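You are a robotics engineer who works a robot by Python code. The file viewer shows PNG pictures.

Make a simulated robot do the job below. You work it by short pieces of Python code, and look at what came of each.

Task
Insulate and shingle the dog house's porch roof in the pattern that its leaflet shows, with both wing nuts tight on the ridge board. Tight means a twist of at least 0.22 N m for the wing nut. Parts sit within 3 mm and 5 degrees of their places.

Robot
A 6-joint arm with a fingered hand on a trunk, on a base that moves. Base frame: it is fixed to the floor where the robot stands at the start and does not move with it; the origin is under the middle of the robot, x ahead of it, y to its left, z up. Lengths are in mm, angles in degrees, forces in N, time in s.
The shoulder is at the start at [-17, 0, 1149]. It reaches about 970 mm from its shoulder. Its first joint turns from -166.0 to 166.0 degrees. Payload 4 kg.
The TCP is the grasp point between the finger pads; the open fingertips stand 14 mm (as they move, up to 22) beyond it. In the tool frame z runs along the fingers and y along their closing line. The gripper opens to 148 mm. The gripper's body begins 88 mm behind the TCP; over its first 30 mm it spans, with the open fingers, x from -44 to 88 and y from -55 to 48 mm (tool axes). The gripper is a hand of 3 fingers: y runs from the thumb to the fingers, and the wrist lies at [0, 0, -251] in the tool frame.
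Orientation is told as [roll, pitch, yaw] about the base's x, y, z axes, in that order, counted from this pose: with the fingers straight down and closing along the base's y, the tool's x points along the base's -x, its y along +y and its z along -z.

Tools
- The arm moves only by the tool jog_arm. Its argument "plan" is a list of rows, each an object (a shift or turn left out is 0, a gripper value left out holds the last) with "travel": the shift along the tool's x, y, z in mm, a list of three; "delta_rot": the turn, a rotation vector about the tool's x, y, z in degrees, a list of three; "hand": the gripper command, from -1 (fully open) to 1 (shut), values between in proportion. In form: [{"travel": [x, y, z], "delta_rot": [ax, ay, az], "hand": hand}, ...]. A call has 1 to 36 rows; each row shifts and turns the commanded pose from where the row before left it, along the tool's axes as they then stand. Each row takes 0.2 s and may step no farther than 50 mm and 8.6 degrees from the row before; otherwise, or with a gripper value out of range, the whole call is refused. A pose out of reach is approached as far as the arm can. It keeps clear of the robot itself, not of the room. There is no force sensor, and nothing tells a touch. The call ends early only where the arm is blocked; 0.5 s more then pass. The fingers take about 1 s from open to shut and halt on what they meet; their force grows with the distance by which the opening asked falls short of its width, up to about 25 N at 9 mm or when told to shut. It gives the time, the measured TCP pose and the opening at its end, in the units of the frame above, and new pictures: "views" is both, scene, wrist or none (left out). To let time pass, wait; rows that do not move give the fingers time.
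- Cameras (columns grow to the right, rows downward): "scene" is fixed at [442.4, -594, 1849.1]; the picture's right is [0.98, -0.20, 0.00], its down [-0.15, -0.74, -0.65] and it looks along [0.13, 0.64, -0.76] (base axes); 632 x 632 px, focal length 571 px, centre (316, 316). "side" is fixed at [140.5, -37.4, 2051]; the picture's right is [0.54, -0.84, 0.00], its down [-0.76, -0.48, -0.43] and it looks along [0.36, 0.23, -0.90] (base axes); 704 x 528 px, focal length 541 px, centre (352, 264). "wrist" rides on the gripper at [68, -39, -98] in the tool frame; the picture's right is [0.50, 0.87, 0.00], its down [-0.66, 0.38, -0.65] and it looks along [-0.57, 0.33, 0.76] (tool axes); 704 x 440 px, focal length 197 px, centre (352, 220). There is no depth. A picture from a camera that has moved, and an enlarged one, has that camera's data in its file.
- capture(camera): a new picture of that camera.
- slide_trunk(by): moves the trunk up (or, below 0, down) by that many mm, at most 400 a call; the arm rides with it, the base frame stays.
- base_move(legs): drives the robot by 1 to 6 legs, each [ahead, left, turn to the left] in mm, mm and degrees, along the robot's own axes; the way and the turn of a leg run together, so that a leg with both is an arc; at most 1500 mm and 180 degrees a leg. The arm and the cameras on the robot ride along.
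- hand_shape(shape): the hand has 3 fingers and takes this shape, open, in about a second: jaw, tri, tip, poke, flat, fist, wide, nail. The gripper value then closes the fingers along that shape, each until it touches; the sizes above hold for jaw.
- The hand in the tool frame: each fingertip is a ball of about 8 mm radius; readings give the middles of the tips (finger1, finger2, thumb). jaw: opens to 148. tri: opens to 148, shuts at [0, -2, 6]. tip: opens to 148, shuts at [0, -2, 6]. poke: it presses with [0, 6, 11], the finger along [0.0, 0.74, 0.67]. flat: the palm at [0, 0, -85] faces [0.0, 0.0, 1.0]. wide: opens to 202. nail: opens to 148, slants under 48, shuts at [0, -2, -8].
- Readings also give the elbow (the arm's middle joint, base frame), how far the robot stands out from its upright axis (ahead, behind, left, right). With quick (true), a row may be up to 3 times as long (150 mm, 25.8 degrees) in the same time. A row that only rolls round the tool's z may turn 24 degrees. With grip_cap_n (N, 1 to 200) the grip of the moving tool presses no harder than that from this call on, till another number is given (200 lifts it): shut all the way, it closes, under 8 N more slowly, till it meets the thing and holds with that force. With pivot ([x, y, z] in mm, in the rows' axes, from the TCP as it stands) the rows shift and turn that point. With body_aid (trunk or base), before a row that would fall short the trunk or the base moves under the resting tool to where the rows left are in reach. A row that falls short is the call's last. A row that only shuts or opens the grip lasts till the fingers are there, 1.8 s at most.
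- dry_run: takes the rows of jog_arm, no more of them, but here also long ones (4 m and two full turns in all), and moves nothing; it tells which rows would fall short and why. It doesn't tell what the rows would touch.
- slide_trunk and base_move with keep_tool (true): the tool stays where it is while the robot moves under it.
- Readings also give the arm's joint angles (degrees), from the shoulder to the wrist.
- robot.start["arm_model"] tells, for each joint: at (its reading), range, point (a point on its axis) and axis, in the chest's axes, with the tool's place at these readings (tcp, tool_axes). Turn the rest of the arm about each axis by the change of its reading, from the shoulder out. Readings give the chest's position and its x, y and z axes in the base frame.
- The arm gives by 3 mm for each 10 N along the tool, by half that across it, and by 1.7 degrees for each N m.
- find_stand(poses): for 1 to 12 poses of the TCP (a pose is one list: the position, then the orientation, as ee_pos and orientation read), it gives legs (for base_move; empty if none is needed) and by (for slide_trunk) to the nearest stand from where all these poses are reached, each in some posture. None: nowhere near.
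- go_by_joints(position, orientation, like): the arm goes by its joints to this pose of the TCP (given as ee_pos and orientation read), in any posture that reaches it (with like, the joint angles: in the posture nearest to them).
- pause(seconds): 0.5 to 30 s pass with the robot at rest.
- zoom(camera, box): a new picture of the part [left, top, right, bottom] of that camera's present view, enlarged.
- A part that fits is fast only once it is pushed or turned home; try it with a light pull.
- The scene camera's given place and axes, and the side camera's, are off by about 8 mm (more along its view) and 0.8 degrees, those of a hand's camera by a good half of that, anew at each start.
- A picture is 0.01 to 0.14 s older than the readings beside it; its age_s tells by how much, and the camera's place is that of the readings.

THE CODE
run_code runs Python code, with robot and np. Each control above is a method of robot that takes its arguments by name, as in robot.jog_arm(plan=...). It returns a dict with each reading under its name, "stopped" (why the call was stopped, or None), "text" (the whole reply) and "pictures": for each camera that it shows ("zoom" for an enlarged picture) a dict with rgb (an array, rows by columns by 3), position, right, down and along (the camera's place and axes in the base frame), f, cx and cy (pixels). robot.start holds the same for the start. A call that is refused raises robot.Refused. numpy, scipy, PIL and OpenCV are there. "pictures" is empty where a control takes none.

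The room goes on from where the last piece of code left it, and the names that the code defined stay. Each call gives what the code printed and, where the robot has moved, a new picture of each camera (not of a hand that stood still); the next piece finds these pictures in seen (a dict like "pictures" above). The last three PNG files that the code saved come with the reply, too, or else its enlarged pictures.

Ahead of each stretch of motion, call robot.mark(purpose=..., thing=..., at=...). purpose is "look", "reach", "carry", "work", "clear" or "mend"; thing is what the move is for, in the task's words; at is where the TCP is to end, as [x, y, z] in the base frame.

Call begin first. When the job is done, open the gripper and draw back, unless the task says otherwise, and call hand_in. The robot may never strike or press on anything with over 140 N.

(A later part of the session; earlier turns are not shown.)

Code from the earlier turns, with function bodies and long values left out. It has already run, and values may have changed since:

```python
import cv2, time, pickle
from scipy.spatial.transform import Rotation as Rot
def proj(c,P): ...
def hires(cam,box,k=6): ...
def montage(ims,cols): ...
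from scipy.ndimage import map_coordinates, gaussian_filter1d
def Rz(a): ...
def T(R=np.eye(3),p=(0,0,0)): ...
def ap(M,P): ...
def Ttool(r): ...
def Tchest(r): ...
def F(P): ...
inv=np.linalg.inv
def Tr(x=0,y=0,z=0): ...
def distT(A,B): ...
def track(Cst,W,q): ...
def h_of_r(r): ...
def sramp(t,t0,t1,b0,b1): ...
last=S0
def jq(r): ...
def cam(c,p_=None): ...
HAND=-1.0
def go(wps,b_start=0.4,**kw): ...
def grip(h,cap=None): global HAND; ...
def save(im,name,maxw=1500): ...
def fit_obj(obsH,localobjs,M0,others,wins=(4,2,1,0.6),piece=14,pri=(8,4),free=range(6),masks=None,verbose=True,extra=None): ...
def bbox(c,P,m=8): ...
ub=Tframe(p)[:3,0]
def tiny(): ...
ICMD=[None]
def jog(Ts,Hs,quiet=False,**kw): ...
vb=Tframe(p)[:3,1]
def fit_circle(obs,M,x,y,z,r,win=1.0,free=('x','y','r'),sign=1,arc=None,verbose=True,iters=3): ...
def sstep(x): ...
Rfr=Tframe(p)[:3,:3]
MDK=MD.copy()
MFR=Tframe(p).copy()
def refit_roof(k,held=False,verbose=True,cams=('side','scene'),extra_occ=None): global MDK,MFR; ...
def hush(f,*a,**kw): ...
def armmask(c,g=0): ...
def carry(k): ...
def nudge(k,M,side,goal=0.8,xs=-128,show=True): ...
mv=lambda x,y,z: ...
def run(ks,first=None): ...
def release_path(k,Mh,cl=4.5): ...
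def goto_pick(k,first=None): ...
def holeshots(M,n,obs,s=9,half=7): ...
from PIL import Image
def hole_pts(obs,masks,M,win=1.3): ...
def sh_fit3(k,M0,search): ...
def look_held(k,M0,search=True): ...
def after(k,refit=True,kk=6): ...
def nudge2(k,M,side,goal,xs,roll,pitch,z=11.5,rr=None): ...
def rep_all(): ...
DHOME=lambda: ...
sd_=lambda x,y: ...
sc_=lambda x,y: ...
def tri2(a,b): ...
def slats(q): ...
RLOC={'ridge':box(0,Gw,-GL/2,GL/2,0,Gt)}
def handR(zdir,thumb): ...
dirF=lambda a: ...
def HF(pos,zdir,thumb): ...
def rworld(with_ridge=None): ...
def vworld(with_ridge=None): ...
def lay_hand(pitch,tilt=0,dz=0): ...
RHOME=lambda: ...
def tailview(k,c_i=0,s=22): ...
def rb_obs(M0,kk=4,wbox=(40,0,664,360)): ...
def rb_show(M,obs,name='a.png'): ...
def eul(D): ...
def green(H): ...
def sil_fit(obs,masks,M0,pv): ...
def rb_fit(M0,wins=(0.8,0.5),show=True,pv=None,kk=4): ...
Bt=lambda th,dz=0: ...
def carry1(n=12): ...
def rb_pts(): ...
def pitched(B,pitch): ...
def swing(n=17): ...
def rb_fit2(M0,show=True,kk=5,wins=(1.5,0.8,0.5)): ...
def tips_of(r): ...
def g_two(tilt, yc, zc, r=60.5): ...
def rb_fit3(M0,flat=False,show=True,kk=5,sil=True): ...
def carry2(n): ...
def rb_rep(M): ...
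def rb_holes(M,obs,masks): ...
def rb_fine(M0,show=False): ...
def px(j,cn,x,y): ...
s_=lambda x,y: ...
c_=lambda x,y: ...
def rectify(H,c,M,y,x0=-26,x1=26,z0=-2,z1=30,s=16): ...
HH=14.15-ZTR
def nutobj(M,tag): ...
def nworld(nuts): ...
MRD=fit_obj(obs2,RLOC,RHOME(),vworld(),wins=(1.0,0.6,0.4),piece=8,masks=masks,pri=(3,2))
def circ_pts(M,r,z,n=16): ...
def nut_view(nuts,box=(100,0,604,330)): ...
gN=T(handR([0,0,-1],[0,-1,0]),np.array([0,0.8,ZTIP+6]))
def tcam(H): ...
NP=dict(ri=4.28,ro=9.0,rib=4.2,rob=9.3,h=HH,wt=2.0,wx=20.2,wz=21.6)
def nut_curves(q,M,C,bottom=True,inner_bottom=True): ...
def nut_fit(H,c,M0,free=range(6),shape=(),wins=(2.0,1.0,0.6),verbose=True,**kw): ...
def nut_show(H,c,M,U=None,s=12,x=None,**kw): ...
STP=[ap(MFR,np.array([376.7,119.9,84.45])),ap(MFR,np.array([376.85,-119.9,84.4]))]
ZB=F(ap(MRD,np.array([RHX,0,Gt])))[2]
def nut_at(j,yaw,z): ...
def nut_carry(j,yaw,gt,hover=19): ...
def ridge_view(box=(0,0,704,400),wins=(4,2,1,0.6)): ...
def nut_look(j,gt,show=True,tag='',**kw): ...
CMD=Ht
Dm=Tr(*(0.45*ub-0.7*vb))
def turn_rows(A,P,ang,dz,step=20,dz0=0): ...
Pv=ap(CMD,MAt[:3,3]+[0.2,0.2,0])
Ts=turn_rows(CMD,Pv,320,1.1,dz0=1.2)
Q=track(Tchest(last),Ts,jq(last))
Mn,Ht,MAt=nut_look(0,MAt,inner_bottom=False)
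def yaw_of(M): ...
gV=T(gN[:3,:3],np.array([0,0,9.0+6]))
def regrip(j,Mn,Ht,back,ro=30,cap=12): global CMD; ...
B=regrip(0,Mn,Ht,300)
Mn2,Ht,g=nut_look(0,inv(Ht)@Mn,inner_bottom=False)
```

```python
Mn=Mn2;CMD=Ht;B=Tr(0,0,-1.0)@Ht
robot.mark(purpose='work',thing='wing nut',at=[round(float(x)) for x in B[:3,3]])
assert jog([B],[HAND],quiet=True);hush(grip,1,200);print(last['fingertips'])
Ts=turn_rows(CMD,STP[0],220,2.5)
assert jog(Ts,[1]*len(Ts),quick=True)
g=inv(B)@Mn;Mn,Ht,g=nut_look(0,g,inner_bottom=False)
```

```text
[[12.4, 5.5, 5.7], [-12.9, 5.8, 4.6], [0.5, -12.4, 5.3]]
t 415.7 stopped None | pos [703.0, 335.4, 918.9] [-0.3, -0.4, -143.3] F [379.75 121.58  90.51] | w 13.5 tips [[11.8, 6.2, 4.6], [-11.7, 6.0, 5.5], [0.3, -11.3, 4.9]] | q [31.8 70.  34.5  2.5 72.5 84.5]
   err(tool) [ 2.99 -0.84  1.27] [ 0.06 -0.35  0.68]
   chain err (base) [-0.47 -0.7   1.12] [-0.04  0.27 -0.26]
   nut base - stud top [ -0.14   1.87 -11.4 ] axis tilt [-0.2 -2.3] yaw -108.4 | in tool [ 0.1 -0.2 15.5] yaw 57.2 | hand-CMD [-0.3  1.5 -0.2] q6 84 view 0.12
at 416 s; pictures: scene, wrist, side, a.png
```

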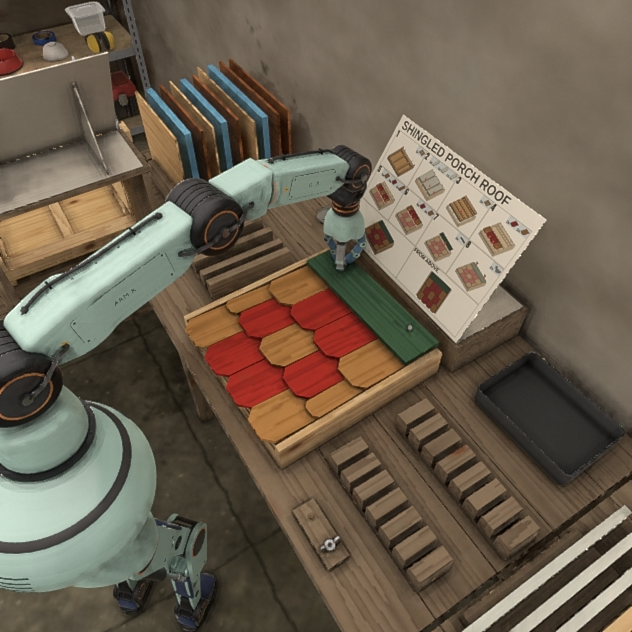

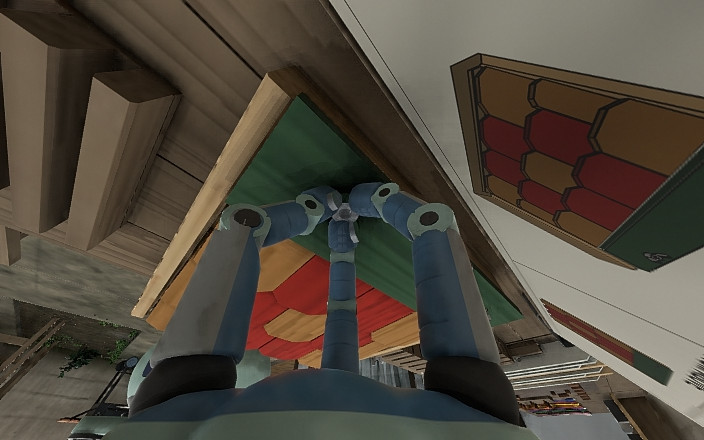

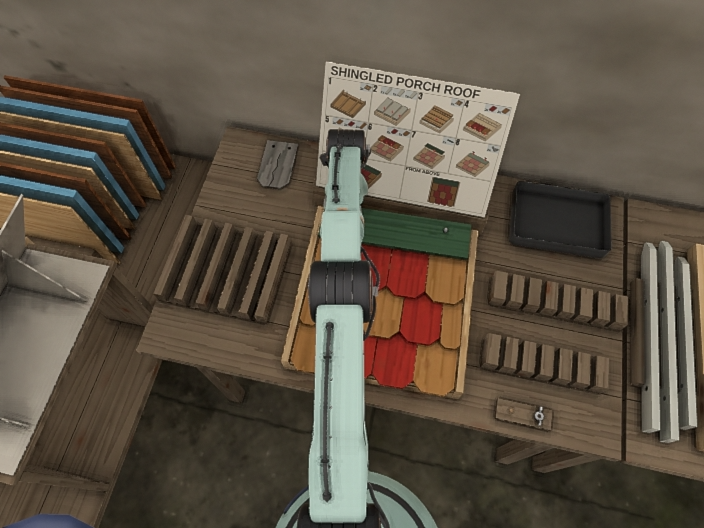

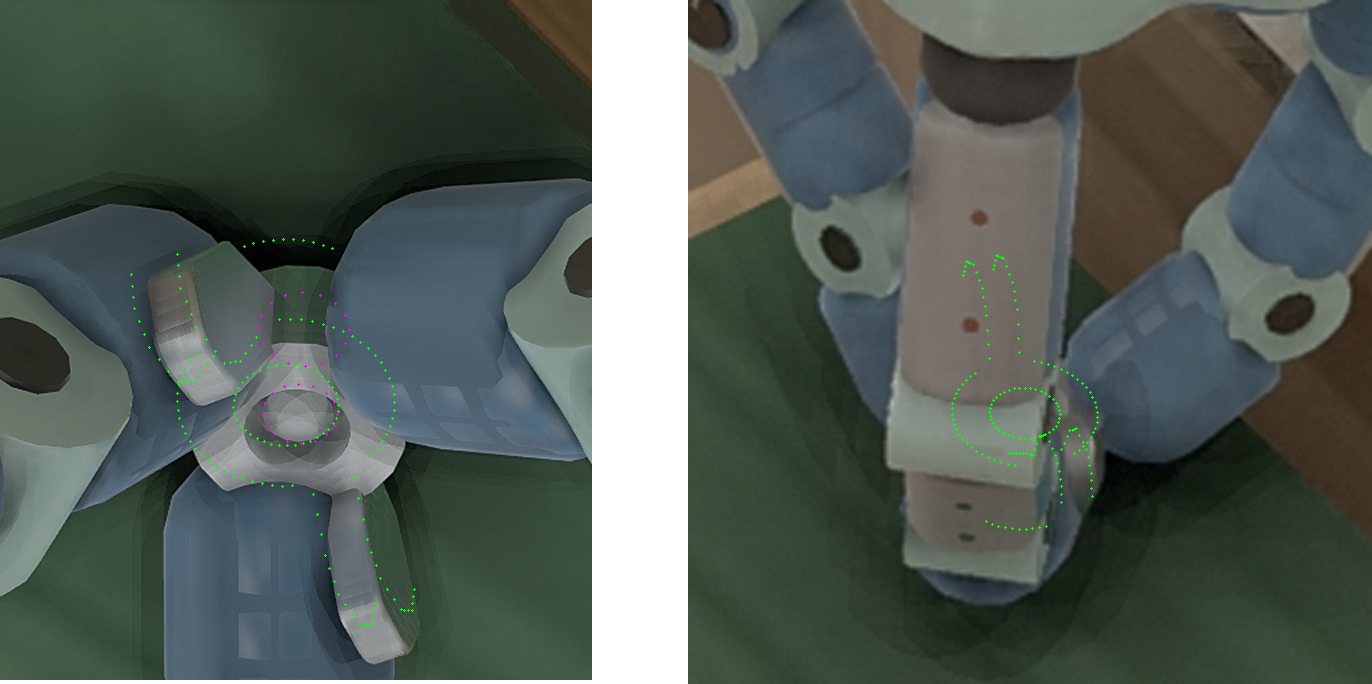

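```python
def nut_score(H,c,M):
    if 'gm' not in H:
        g=np.log(cv2.GaussianBlur(H['img'].astype(np.float32),(0,0),1.2).mean(2)+12);H['gm']=np.minimum(np.hypot(*np.gradient(g)),0.03)
    P=np.vstack([P for nm,P in nut_curves(NP,M,c['C'],inner_bottom=False)]);q=(proj(c,ap(M,P))-[H['x0'],H['y0']])*H['k']-0.5
    return map_coordinates(H['gm'],[q[:,1],q[:,0]],order=1,mode='nearest').mean()
def nut_on(j,d0,yaw0,dz=1.5,dy=14,show=True):
    c,Ht,v,H=ridge_view();H2=hires('wrist',(308,160,382,245),k=6);z0=F(STP[j])[2]+d0
    cand=[nut_at(j,yaw0+a,z0+z) for a in np.arange(-dy,dy+.1,1.5) for z in np.arange(-dz,dz+.01,0.3)];M0=cand[int(np.argmax([nut_score(H2,c,M) for M in cand]))]
    Mn,x,U=nut_fit(H2,c,M0,free=(0,1,2,5),wins=(0.8,0.5),verbose=False,inner_bottom=False)
    g=inv(Ht)@Mn;Rd=np.degrees(Rot.from_matrix(Ht[:3,:3]@CMD[:3,:3].T).as_rotvec());Rr=np.degrees(Rot.from_matrix(Ht[:3,:3]@Ttool(last)[:3,:3].T).as_rotvec())
    print('  nut base - stud top',(F(Mn[:3,3])-F(STP[j])).round(2),'yaw %.1f'%yaw_of(Mn),'| in tool',g[:3,3].round(1),'yaw %.1f'%np.degrees(np.arctan2(g[1,0],-g[0,0])),'| hand-CMD',(F(Ht[:3,3])-F(CMD[:3,3])).round(1),'hand yaw - CMD %.2f, - read %.2f'%(Rd[2],Rr[2]),'q6 %.1f'%jq(last)[5],'view %.2f'%v['med'],np.round(v['sd'][3:],2))
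    tp=np.array(last['fingertips']);print('     tips r',np.hypot(tp[:,0],tp[:,1]).round(1),'lag',((np.array([30,150,270])-np.degrees(np.arctan2(tp[:,1],tp[:,0]))+180)%360-180).round(0),'z',tp[:,2])
    if show:
        u=proj(cam('scene'),STP[j][None])[0];Hs_=hires('scene',(int(u[0])-18,int(u[1])-22,int(u[0])+18,int(u[1])+14),k=6)
        save(montage([nut_show(H2,c,Mn,s=8,inner_bottom=False),nut_show(Hs_,cam('scene'),Mn,s=19,inner_bottom=False)],2),'a.png')
    else: tiny()
    return Mn,Ht
Mn,Ht=nut_on(0,-10.8,-105)
```

```text
nut base - stud top [-0.06  0.17 -9.06] yaw -110.0 | in tool [-0.3  1.5 13.1] yaw 55.6 | hand-CMD [-0.3  1.5 -0.2] hand yaw - CMD -0.55, - read 0.14 q6 84.5 view 0.11 [0.02 0.02 0.02]
     tips r [13.3 13.1 11.3] lag [ 2. -3. -2.] z [4.6 5.5 4.9]
at 416 s; pictures: a.png
```

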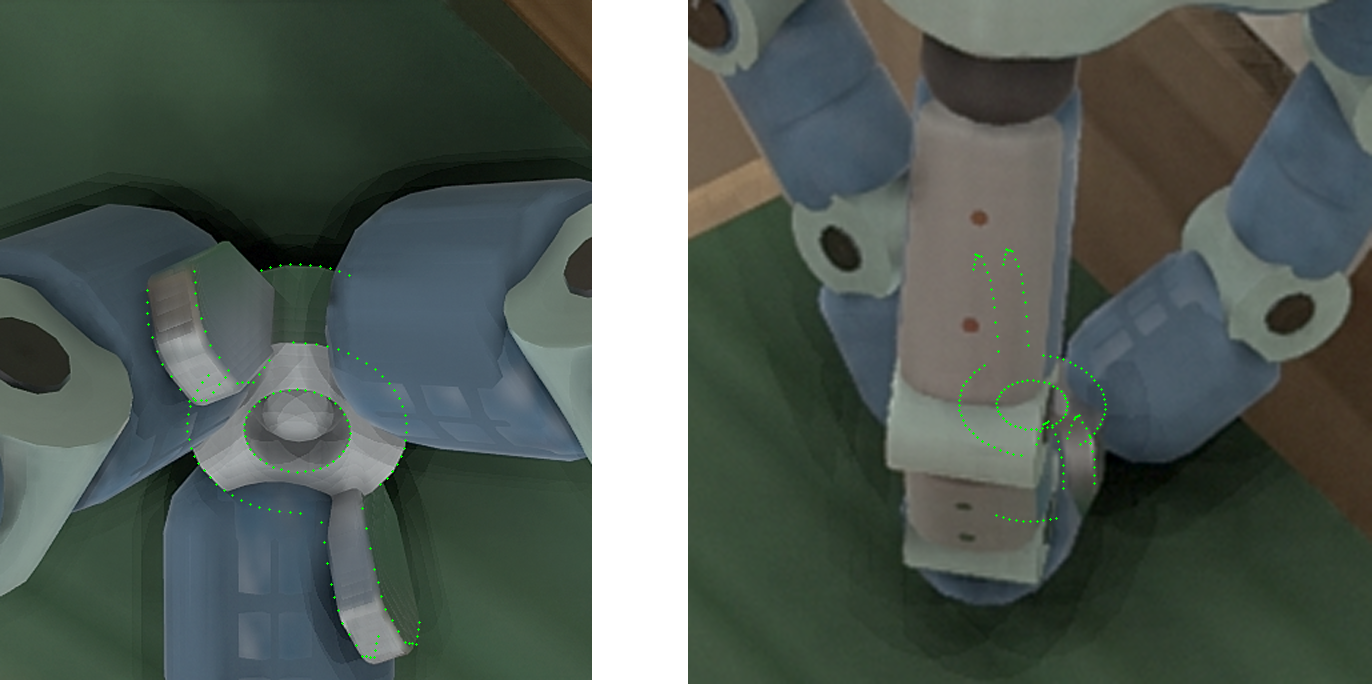

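```python
PITCH=1.25
def turn(j,ang,Ht,dz=None,step=24,recentre=True,lift=0):
    global CMD
    Pv=STP[j].copy();off=(STP[j]-Ht[:3,3]);off[2]=0
    A=T(CMD[:3,:3],Ht[:3,3]);CMD=A;Ts=turn_rows(A,A[:3,3],ang,PITCH*ang/360-lift if dz is None else dz,step=step)
    if recentre:Ts=[Tr(*(off*0.8*min(1,(i+1)/3)))@M for i,M in enumerate(Ts)]
    assert jq(last)[5]+ang<171
    robot.mark(purpose='work',thing='wing nut',at=[round(float(x)) for x in Ts[-1][:3,3]])
    assert jog(Ts,[1]*len(Ts),quiet=True,quick=True)
def depth(j,Mn): return F(Mn[:3,3])[2]-F(STP[j])[2]
def stroke(j,Mn,Ht,ang=300,back=300,show=False):
    B=regrip(j,Mn,Ht,back);Mn,Ht=nut_on(j,depth(j,Mn),yaw_of(Mn),dz=0.6,dy=6,show=False)
    hush(grip,1,200);ang=min(ang,168-jq(last)[5]);g=inv(Ht)@Mn
    turn(j,ang,Ht,lift=float(np.clip(15.0-g[2,3],-0.6,0.6)))
    return nut_on(j,depth(j,Mn)-PITCH*ang/360,yaw_of(Mn)-ang,dz=0.9,dy=21,show=show)
turn(0,80,Ht,lift=1.2);Mn,Ht=nut_on(0,-9.35,-190,show=False)
Mn,Ht=stroke(0,Mn,Ht)
Mn,Ht=stroke(0,Mn,Ht,show=True)
```

```text
nut base - stud top [-0.07  0.09 -9.31] yaw 169.0 | in tool [-0.6  1.4 13.4] yaw 54.5 | hand-CMD [ 1.3 -0.3 -0.9] hand yaw - CMD -0.43, - read 0.15 q6 164.2 view 0.11 [0.02 0.02 0.02]
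     tips r [13.4 14.8 11.3] lag [-3. -3. -2.] z [3.7 5.  4.9]
Traceback (most recent call last):
  File "code235", line 17, in <module>
    Mn,Ht=stroke(0,Mn,Ht)
          ~~~~~~^^^^^^^^^
  File "code235", line 12, in stroke
    B=regrip(j,Mn,Ht,back);Mn,Ht=nut_on(j,depth(j,Mn),yaw_of(Mn),dz=0.6,dy=6,show=False)
  File "code232", line 11, in regrip
    Q=track(Tchest(last),Ts,jq(last));assert Q is not None and np.abs(Q[:,5]).max()<170,Q[-1]
                                             ^^^^^^^^^^^^^^^^^^^^^^^^^^^^^^^^^^^^^^^^^^
AssertionError: [  31.84   68.4    37.97    2.23   70.25 -190.22]
at 417 s; pictures: scene, wrist, side, a.png
```

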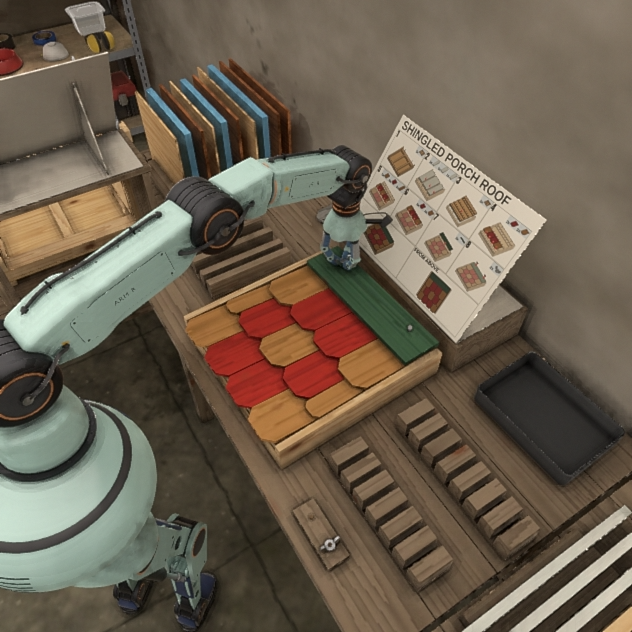

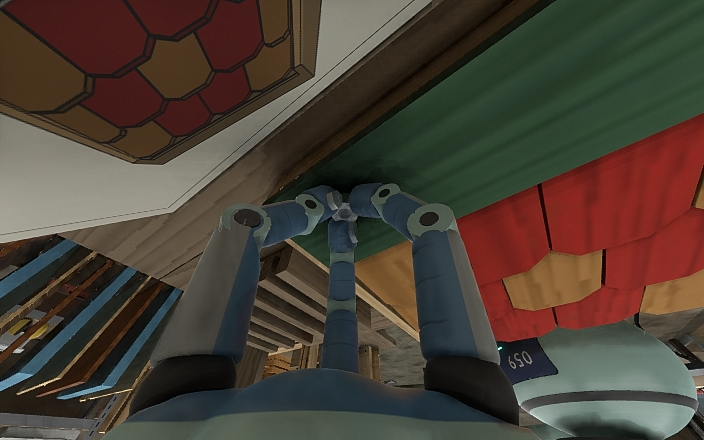

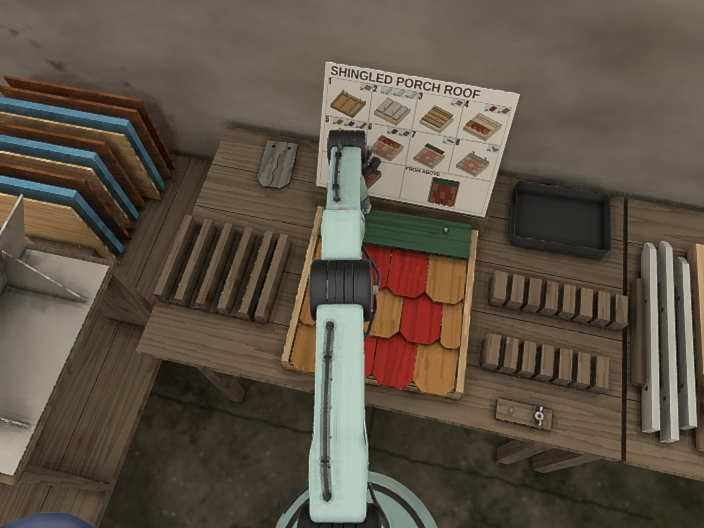

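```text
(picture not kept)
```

```python
def regrip(j,Mn,Ht,back=None,ro=30):
    global CMD
    CMD=Ht;z=F(Mn[:3,3])[2];yh=yaw_of(CMD@inv(gV));mx=min(jq(last)[5]+166,back+30 if back else 999)
    tot=mx-((yh+mx-yaw_of(Mn))%60);B=nut_at(j,yh+tot,z)@gV;n=int(np.ceil(tot/23.5))+1
    A=CMD;rv=Rot.from_matrix((B[:3,:3])@(Rz(tot)@A[:3,:3]).T).as_rotvec();Ts=[]
    for i in range(1,n+1):
        s=float(sramp(i/n,0.6/n,1-0.6/n,1.2/n,1.2/n));e=sstep(min(1,i/4))
        Ts.append(T(Rot.from_rotvec(rv*e).as_matrix()@Rz(tot*s)@A[:3,:3],A[:3,3]+(B[:3,3]-A[:3,3])*e))
    Q=track(Tchest(last),Ts,jq(last));assert Q is not None and np.abs(Q[:,5]).max()<170,Q[-1]
    robot.mark(purpose='work',thing='wing nut',at=[round(float(x)) for x in B[:3,3]])
    hush(grip,h_of_r(ro));assert jog(Ts,[h_of_r(ro)]*n,quiet=True,quick=True)
    return B
Mn,Ht=stroke(0,Mn,Ht)
Mn,Ht=stroke(0,Mn,Ht,show=True)
```

```text
nut base - stud top [-0.04  0.01 -9.12] yaw 168.8 | in tool [-1.8  0.8 16.6] yaw 119.4 | hand-CMD [-0.5 -1.8  1.8] hand yaw - CMD 0.33, - read 0.09 q6 -130.4 view 0.09 [0.02 0.02 0.02]
     tips r [28.7 30.6 30.2] lag [-1. -0.  1.] z [6.  6.3 6.6]
  nut base - stud top [ -0.04   0.04 -10.18] yaw -137.7 | in tool [-0.3 -0.1 19.7] yaw 111.2 | hand-CMD [0.1 0.1 3.6] hand yaw - CMD 0.29, - read 0.04 q6 167.9 view 0.10 [0.02 0.01 0.01]
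     tips r [11.  10.8  3.8] lag [22. -7.  5.] z [3.2 3.6 2.8]
  nut base - stud top [ -0.01   0.25 -11.26] yaw -132.2 | in tool [ 2.2  5.8 13.8] yaw -173.5 | hand-CMD [ 5.4 -2.6 -2.2] hand yaw - CMD -0.96, - read 0.04 q6 -122.2 view 0.10 [0.03 0.03 0.02]
     tips r [29.7 37.6 29.4] lag [  0. -27.  -1.] z [5.9 4.8 5.6]
  nut base - stud top [ -0.14   0.21 -11.26] yaw -48.4 | in tool [-5.7 -2.  13.3] yaw -160.0 | hand-CMD [-1.  -5.2 -0.1] hand yaw - CMD 0.19, - read 0.10 q6 167.3 view 0.13 [0.02 0.02 0.02]
     tips r [ 4.8 15.7 10.3] lag [-21.  87.   3.] z [0.  2.2 4.1]
at 436 s; pictures: scene, wrist, side, a.png
```

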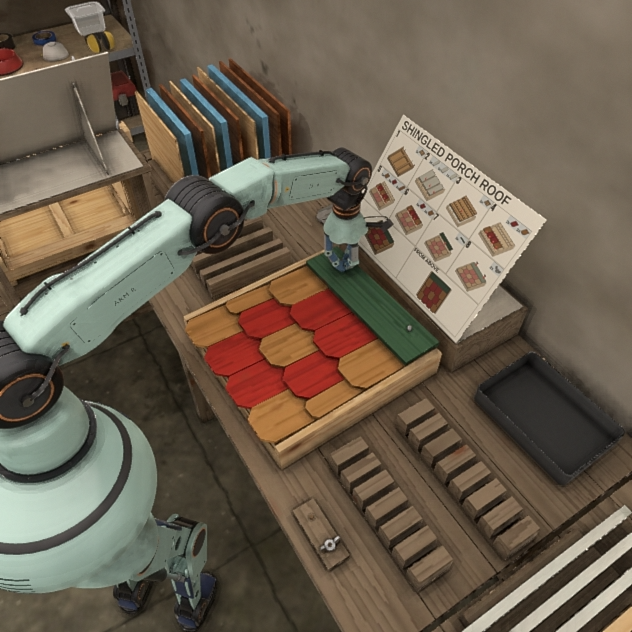

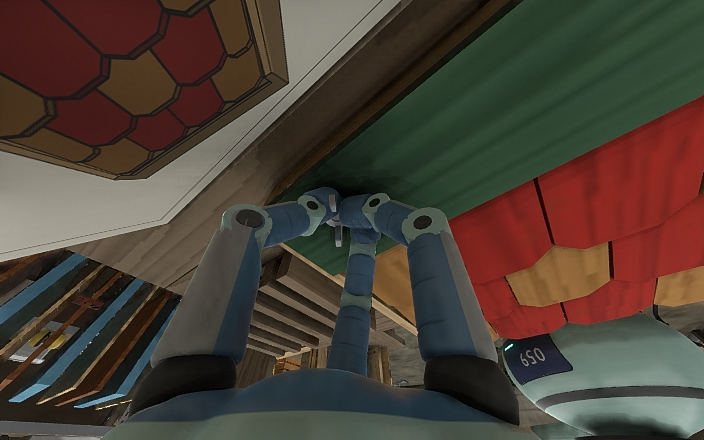

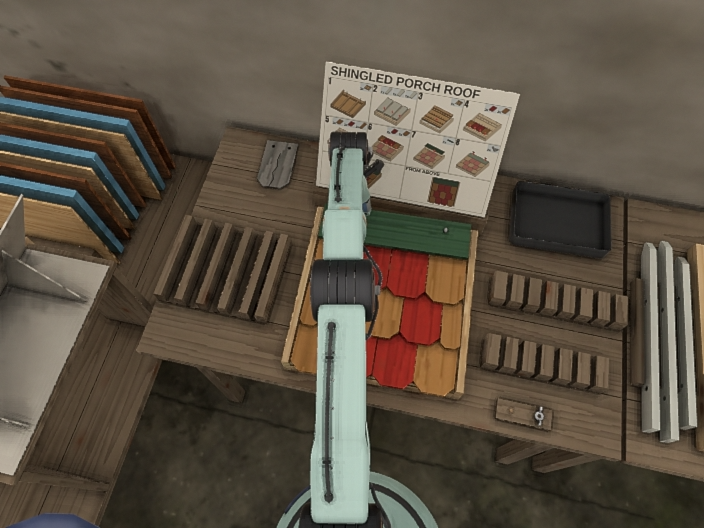

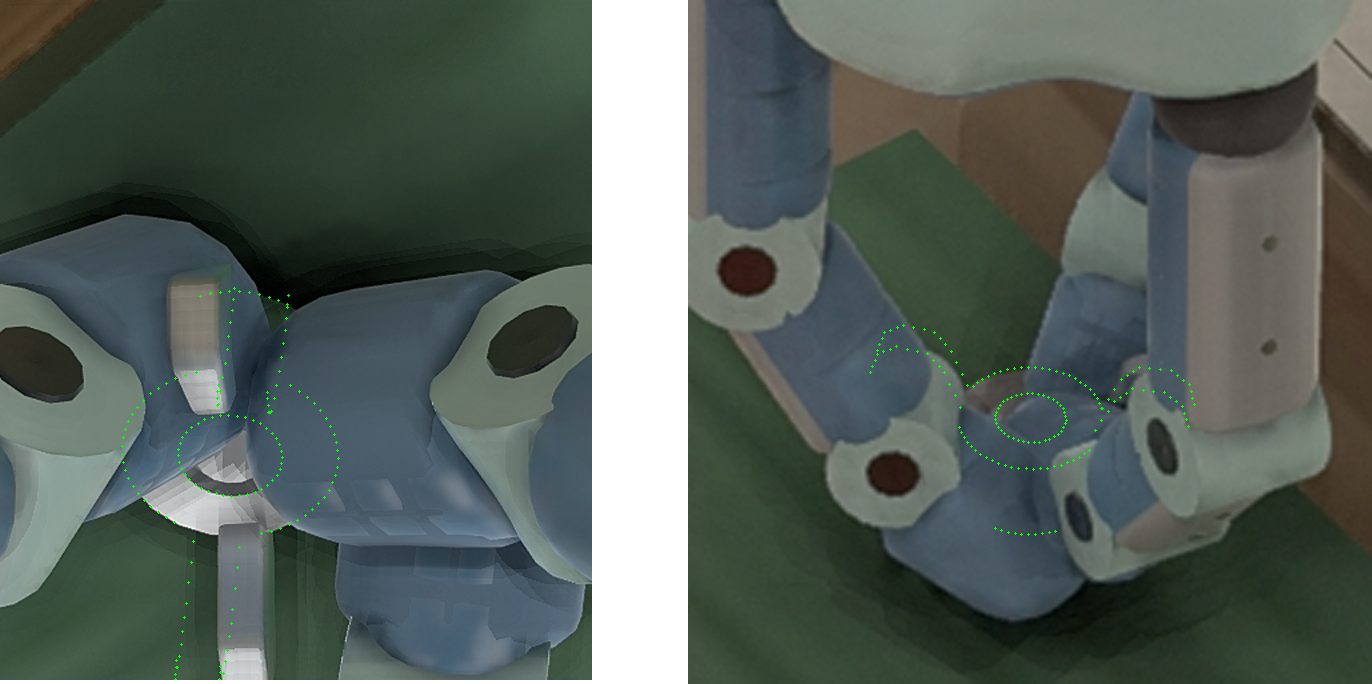

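```python
M=Ttool(last);print('read - chain (F)',(F(M[:3,3])-F(ICMD[0][:3,3])).round(1),np.degrees(Rot.from_matrix(M[:3,:3]@ICMD[0][:3,:3].T).as_rotvec()).round(2))
print('chain - stud',(F(ICMD[0][:3,3])-F(STP[0])).round(1),'true - stud',(F(Ht[:3,3])-F(STP[0])).round(1),'true-read',(F(Ht[:3,3])-F(M[:3,3])).round(1),last['fingertips'])
print('tips vs stud top (F)',(F(ap(Ht,np.array(last['fingertips'])))-F(STP[0])).round(1))
sv=(MFR.copy(),MDK.copy());refit_roof(13,extra_occ={'ridge':ap(MRD,RLOC['ridge'])})
V=ap(RHOME(),RLOC['ridge']);obs2=[(hires(c,bbox(cam(c),V,10),k=6),cam(c)) for c in ('side','scene')];masks=[armmask(c,4) for H,c in obs2]
M1=fit_obj(obs2,RLOC,MRD,vworld(),wins=(1.0,0.6,0.4),piece=8,masks=masks,pri=(3,2));rb_rep(M1);rb_show(M1,obs2)
H2=hires('wrist',(290,160,400,290),k=6);Image.fromarray((255*(H2['img']/255.)**0.75).astype(np.uint8)).resize((990,1170),Image.BICUBIC).save('b.png')
```

```text
read - chain (F) [ 2.3 -9.8  2.1] [ 0.34 -0.31  0.37]
chain - stud [-1.5  4.7  0.7] true - stud [ 0.  -5.7  2.1] true-read [-0.8 -0.6 -0.8] [[3.0, 3.7, 0.0], [7.1, 14.0, 2.2], [-0.6, -10.3, 4.1]]
tips vs stud top (F) [[ -2.3  -9.9   2.1]
 [-10.4 -17.5  -0.1]
 [  9.4  -1.4  -2. ]]
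   frame moved [-1.  -0.6] yaw 0.10 | deck in frame [-0.5 -0.4] yaw 0.16
   fit [-0.74 -0.5   0.02  0.01 -0.02  0.49] sd [0.09 0.07 0.15 0.04 0.06 0.03] med 0.031 [97, 158]
   holes off (L,R) [[-0.62, 0.13, 0.67], [1.63, 0.14, 0.51]] rot [ 0.04 -0.22  0.54]
at 436 s; pictures: a.png, b.png
```

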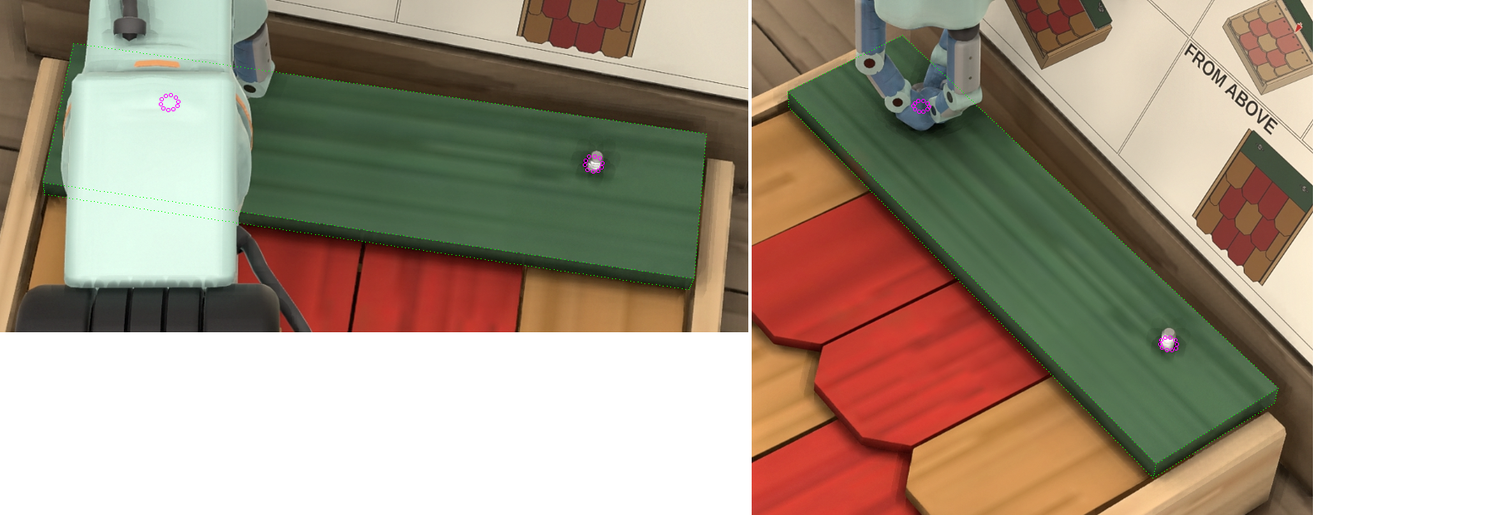

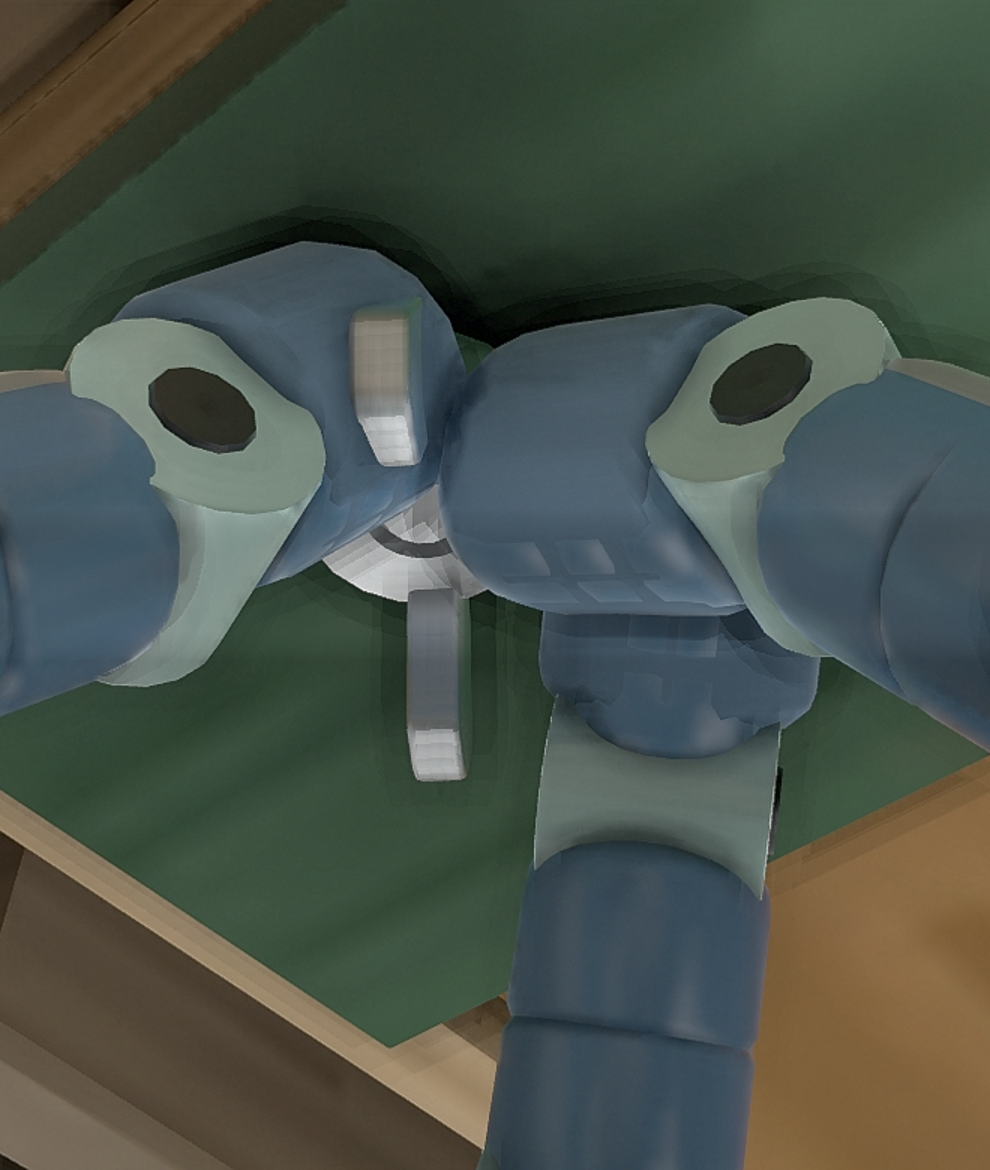

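```python
robot.mark(purpose='mend',thing='wing nut',at=[round(float(x)) for x in CMD[:3,3]])
grip(h_of_r(36))
M=Ttool(last);print('read - chain (F)',(F(M[:3,3])-F(ICMD[0][:3,3])).round(1))
refit_roof(13,extra_occ={'ridge':ap(MRD,RLOC['ridge'])})
def refit_ridge():
    global MRD,STP
    V=ap(RHOME(),RLOC['ridge']);ob=[(hires(c,bbox(cam(c),V,10),k=6),cam(c)) for c in ('side','scene')];ms=[armmask(c,4) for H,c in ob]
    MRD=fit_obj(ob,RLOC,MRD,vworld(),wins=(1.0,0.6,0.4),piece=8,masks=ms,pri=(3,2),verbose=False);rb_rep(MRD)
    STP=[ap(MFR,np.array([376.7,119.9,84.45])),ap(MFR,np.array([376.85,-119.9,84.4]))]
refit_ridge()
Mn,Ht=nut_on(0,-11.2,-58,dy=30)
```

```text
t 438.1 stopped None | pos [697.8, 333.5, 916.4] [0.1, 0.1, 133.6] F [374.22 121.81  88.01] | w 56.6 tips [[29.6, 17.2, 5.4], [-31.9, 18.6, 5.7], [-0.2, -36.3, 6.1]] | q [ 31.6  68.5  38.1   2.   70.2 168. ]
read - chain (F) [-1.1 -2.7  2.8]
   frame moved [-1.  -0.6] yaw 0.10 | deck in frame [-0.5 -0.2] yaw 0.14
   holes off (L,R) [[-0.61, 0.15, 0.59], [1.65, 0.16, 0.48]] rot [ 0.03 -0.22  0.54]
  nut base - stud top [  0.04   0.15 -11.28] yaw -34.2 | in tool [ 2.5 -2.6 12.7] yaw -145.4 | hand-CMD [-5.7  2.2 -0.7] hand yaw - CMD -0.14, - read 0.07 q6 168.0 view 0.09 [0.01 0.01 0.01]
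     tips r [34.2 36.9 36.3] lag [-0.  0.  0.] z [5.4 5.7 6.1]
at 438 s; pictures: scene, wrist, side, a.png
```

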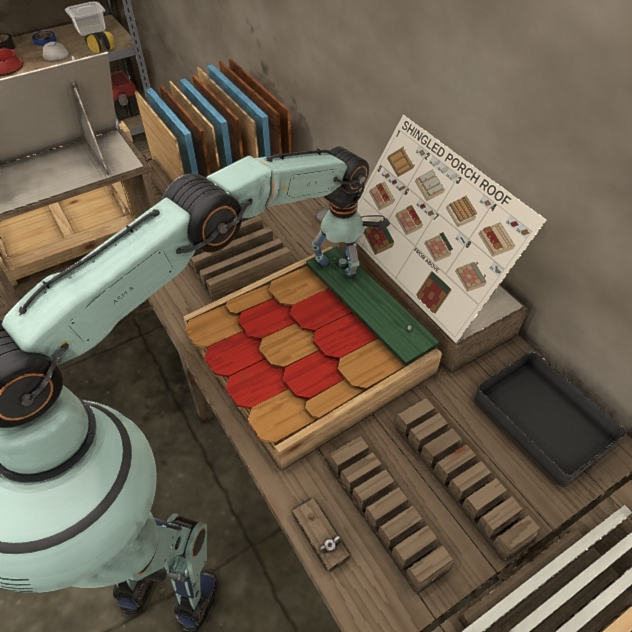

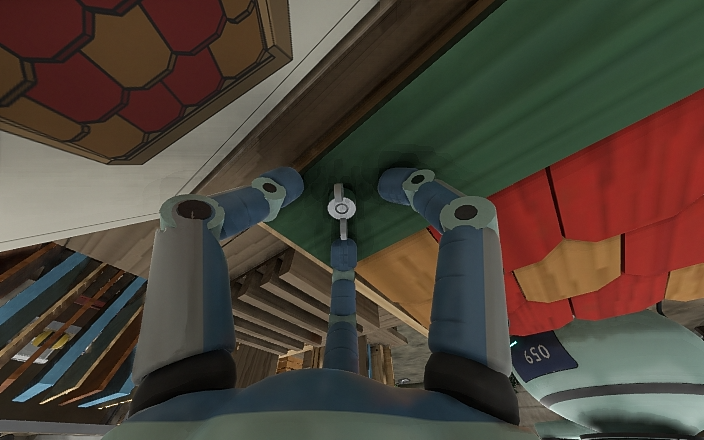

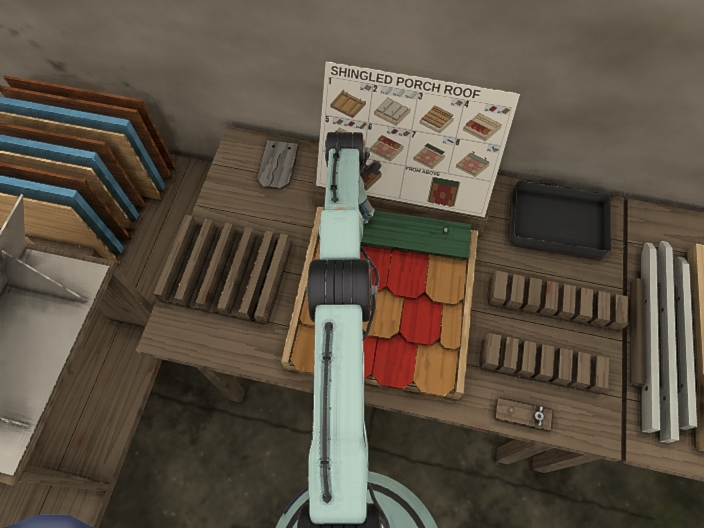

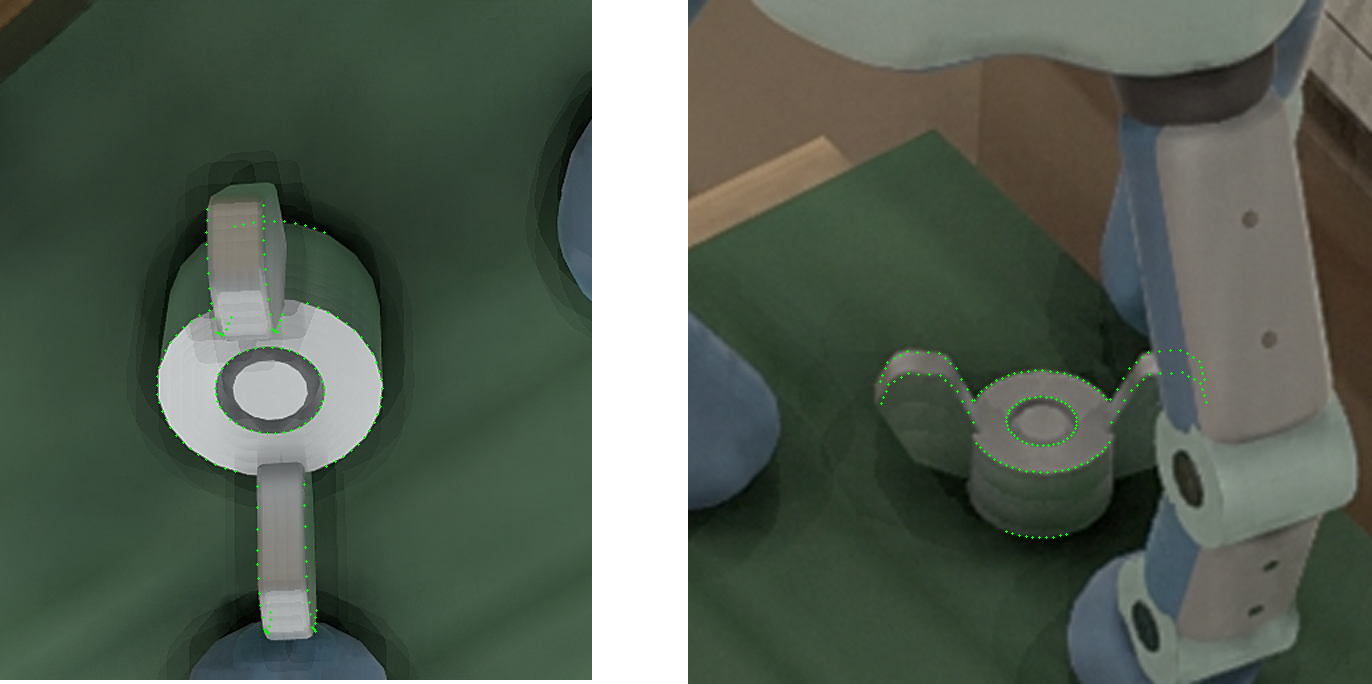

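```python
def tipz(j,Mn): return max(F(Mn[:3,3])[2]+7.6,ZB+8.7)   # height of the tips' middles
def roll_back(j,Mn,Ht,back=None,ro=30):
    global CMD
    CMD=Ht;yh=yaw_of(CMD@inv(gV));mx=min(jq(last)[5]+166,back+30 if back else 999)
    tot=mx-((yh+mx-yaw_of(Mn))%60);B=nut_at(j,yh+tot,tipz(j,Mn)-9.0)@gV;n=int(np.ceil(tot/23.5))+1
    A=CMD;rv=Rot.from_matrix((B[:3,:3])@(Rz(tot)@A[:3,:3]).T).as_rotvec();Ts=[]
    for i in range(1,n+1):
        s=float(sramp(i/n,0.6/n,1-0.6/n,1.2/n,1.2/n));e=sstep(min(1,i/3));zb=1.5*min(1,i/1.0,(n-i)/3.0)
        Ts.append(T(Rot.from_rotvec(rv*e).as_matrix()@Rz(tot*s)@A[:3,:3],A[:3,3]+(B[:3,3]-A[:3,3])*e+[0,0,zb]))
    Q=track(Tchest(last),Ts,jq(last));assert Q is not None and np.abs(Q[:,5]).max()<170,Q[-1]
    robot.mark(purpose='work',thing='wing nut',at=[round(float(x)) for x in B[:3,3]])
    assert jog(Ts,[max(HAND,h_of_r(ro+3))]*2+[h_of_r(ro)]*(n-2),quiet=True,quick=True)
    Mn,Ht=nut_on(j,depth(j,Mn),yaw_of(Mn),dz=0.6,dy=6,show=False);e=B[:3,3]-Ht[:3,3]
    if np.abs(e).max()>0.7:
        CMD=Ht;assert jog([B,B],[HAND]*2,quiet=True);Mn,Ht=nut_on(j,depth(j,Mn),yaw_of(Mn),dz=0.6,dy=6,show=False)
    CMD=Ht;print('     hand - aim',(F(Ht[:3,3])-F(B[:3,3])).round(1));return Mn,Ht
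def turn(j,ang,dz=0,step=24):
    Ts=turn_rows(CMD,STP[j],ang,dz,step=step);assert jq(last)[5]+ang<171
    robot.mark(purpose='work',thing='wing nut',at=[round(float(x)) for x in Ts[-1][:3,3]])
    assert jog(Ts,[1]*len(Ts),quiet=True,quick=True)
Mn,Ht=roll_back(0,Mn,Ht)
hush(grip,1,12);M1,H1=nut_on(0,depth(0,Mn),yaw_of(Mn),dz=0.6,dy=9,show=False)
tp=np.array(last['fingertips'])
if np.hypot(tp[:,0],tp[:,1]).min()>11:
    turn(0,170);Mn,Ht=nut_on(0,depth(0,Mn)-0.6,yaw_of(M1)-170,dz=0.9,dy=15)
```

```text
nut base - stud top [  0.15   0.03 -11.26] yaw -34.3 | in tool [ 0.8 -0.6 14.1] yaw -60.2 | hand-CMD [0.5 0.9 0.3] hand yaw - CMD 0.05, - read -0.01 q6 -107.0 view 0.09 [0.03 0.02 0.02]
     tips r [30. 30. 30.] lag [-0.  1. -1.] z [6.  6.1 6.7]
  nut base - stud top [  0.15   0.04 -11.27] yaw -34.3 | in tool [-0.2  0.4 13.1] yaw -60.2 | hand-CMD [ 0.2 -0.4 -0.7] hand yaw - CMD 0.05, - read 0.10 q6 -106.8 view 0.08 [0.03 0.02 0.02]
     tips r [30. 30. 30.] lag [-0.  1. -1.] z [6.  6.1 6.7]
     hand - aim [ 0.2 -0.4 -0.7]
  nut base - stud top [  0.28  -0.67 -10.43] yaw -33.9 | in tool [-0.8  2.3 14.6] yaw -59.7 | hand-CMD [ 0.4 -2.6  2.3] hand yaw - CMD -0.13, - read -0.03 q6 -106.7 view 0.07 [0.02 0.02 0.02]
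     tips r [16.6 17.5 11.9] lag [ 2.  1. -0.] z [5.9 6.2 8.4]
  nut base - stud top [  0.11   0.11 -11.4 ] yaw 163.2 | in tool [ 0.4  2.3 13.4] yaw -52.5 | hand-CMD [-1.4  1.4  0.1] hand yaw - CMD -0.23, - read 0.07 q6 63.2 view 0.12 [0.02 0.02 0.02]
     tips r [14.7 14.  11.3] lag [ 1.  0. -1.] z [5.8 5.4 6.4]
at 446 s; pictures: scene, wrist, side, a.png
```

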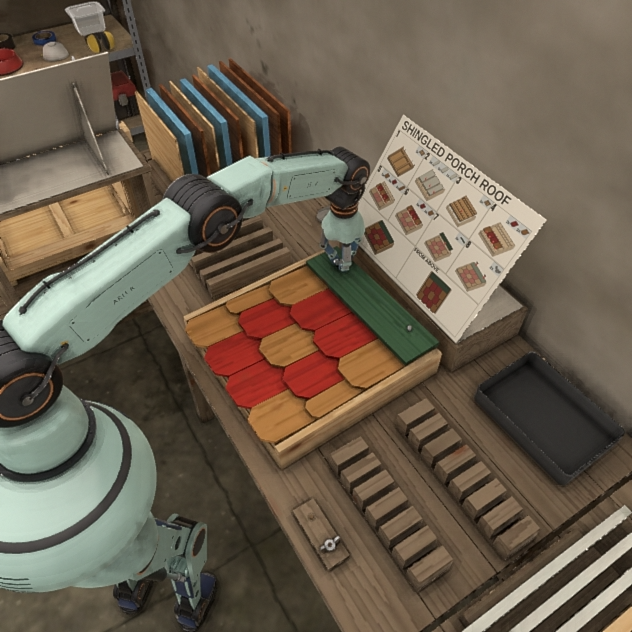

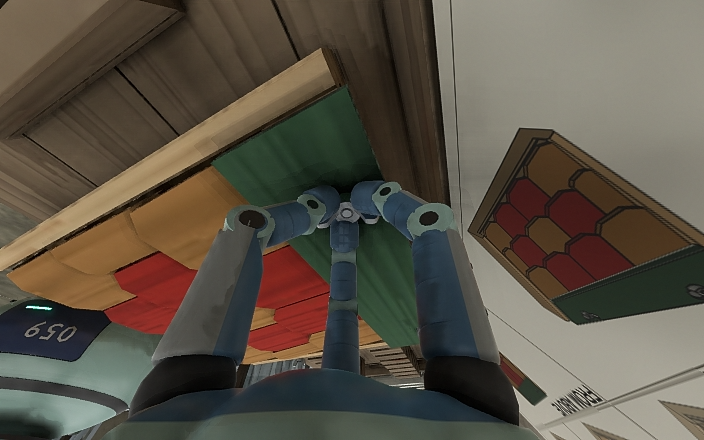

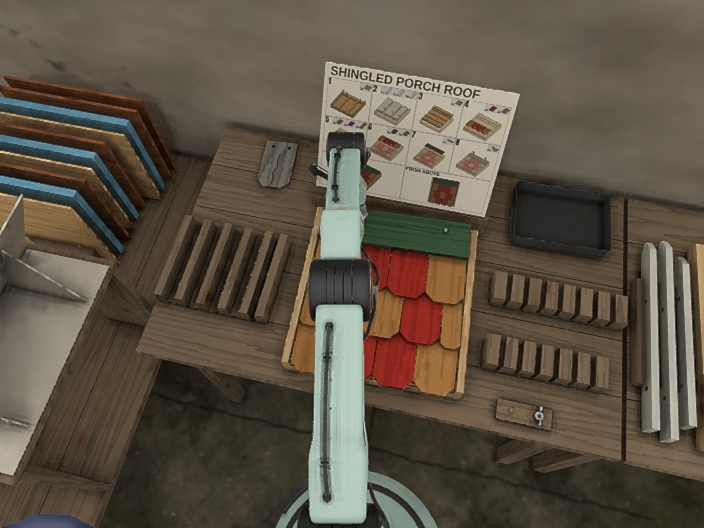

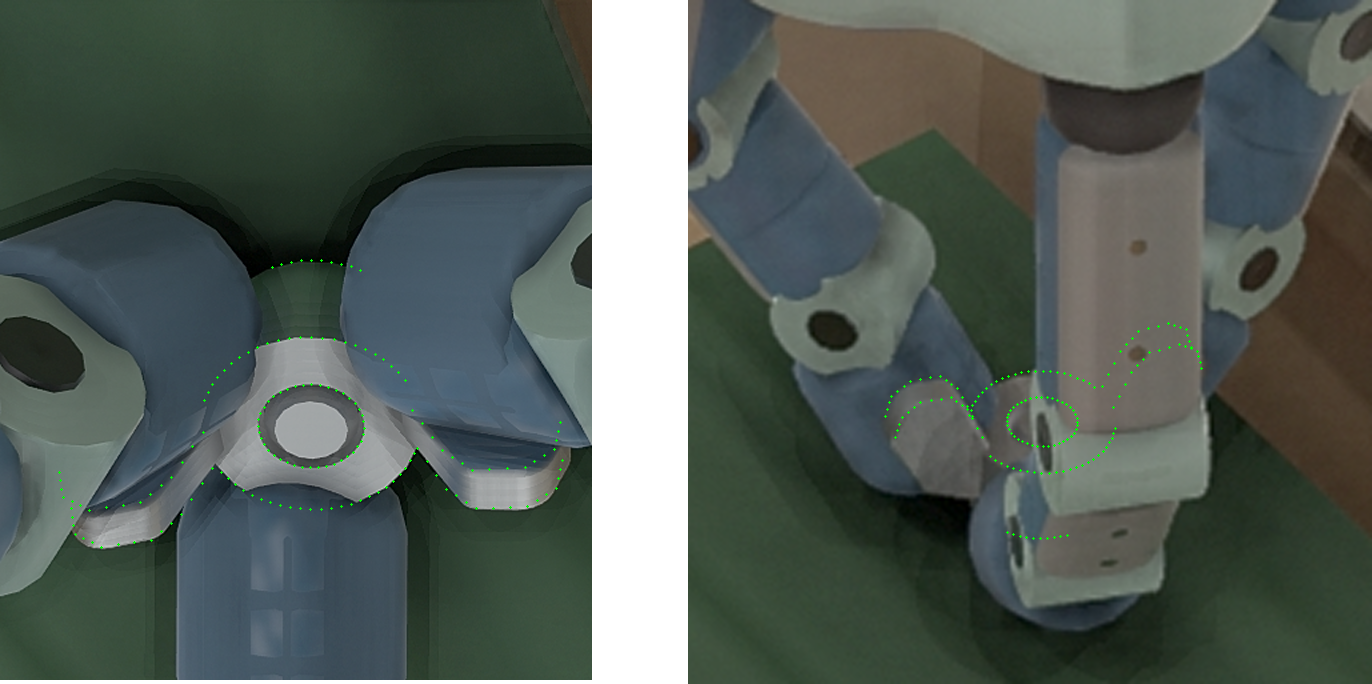

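```python
def stud_in_nut(Mn):
    c,Ht,v,H=ridge_view();H2=hires('wrist',(322,190,372,235),k=6)
    qi=fit_circle([(H2,c)],Mn,0,0,HH,NP['ri'],win=0.5,free='xy',sign=0,verbose=False,iters=4)
    best=None
    for z0 in (10.8,11.4,12.0,12.6):
        q=fit_circle([(H2,c)],Mn,qi['x'],qi['y'],z0,3.05,win=0.45,free='zr',sign=-1,verbose=False,iters=4)
        if best is None or abs(q['r']-3.05)<abs(best['r']-3.05):best=q
    print('     stud tip above the nut base %.2f (r %.2f), ring off'%(best['z'],best['r']),round(qi['x'],2),round(qi['y'],2));tiny();return best['z']
stud_in_nut(Mn)
turn(0,45,step=12);Mn,Ht=nut_on(0,-11.7,yaw_of(Mn)-40,dz=0.9,dy=18,show=False);stud_in_nut(Mn)
```

```text
stud tip above the nut base 11.92 (r 2.99), ring off 0.0 -0.02
  nut base - stud top [  0.27  -0.01 -11.59] yaw 116.3 | in tool [ 0.2  2.4 13.8] yaw -54.1 | hand-CMD [0.2 2.  0.4] hand yaw - CMD -0.43, - read 0.08 q6 108.5 view 0.18 [0.04 0.02 0.01]
     tips r [15.9 14.2 11.3] lag [ 0. -2. -1.] z [6.3 5.6 6.4]
     stud tip above the nut base 12.09 (r 2.98), ring off -0.01 -0.01
at 447 s; pictures: scene, wrist, side, a.png
```

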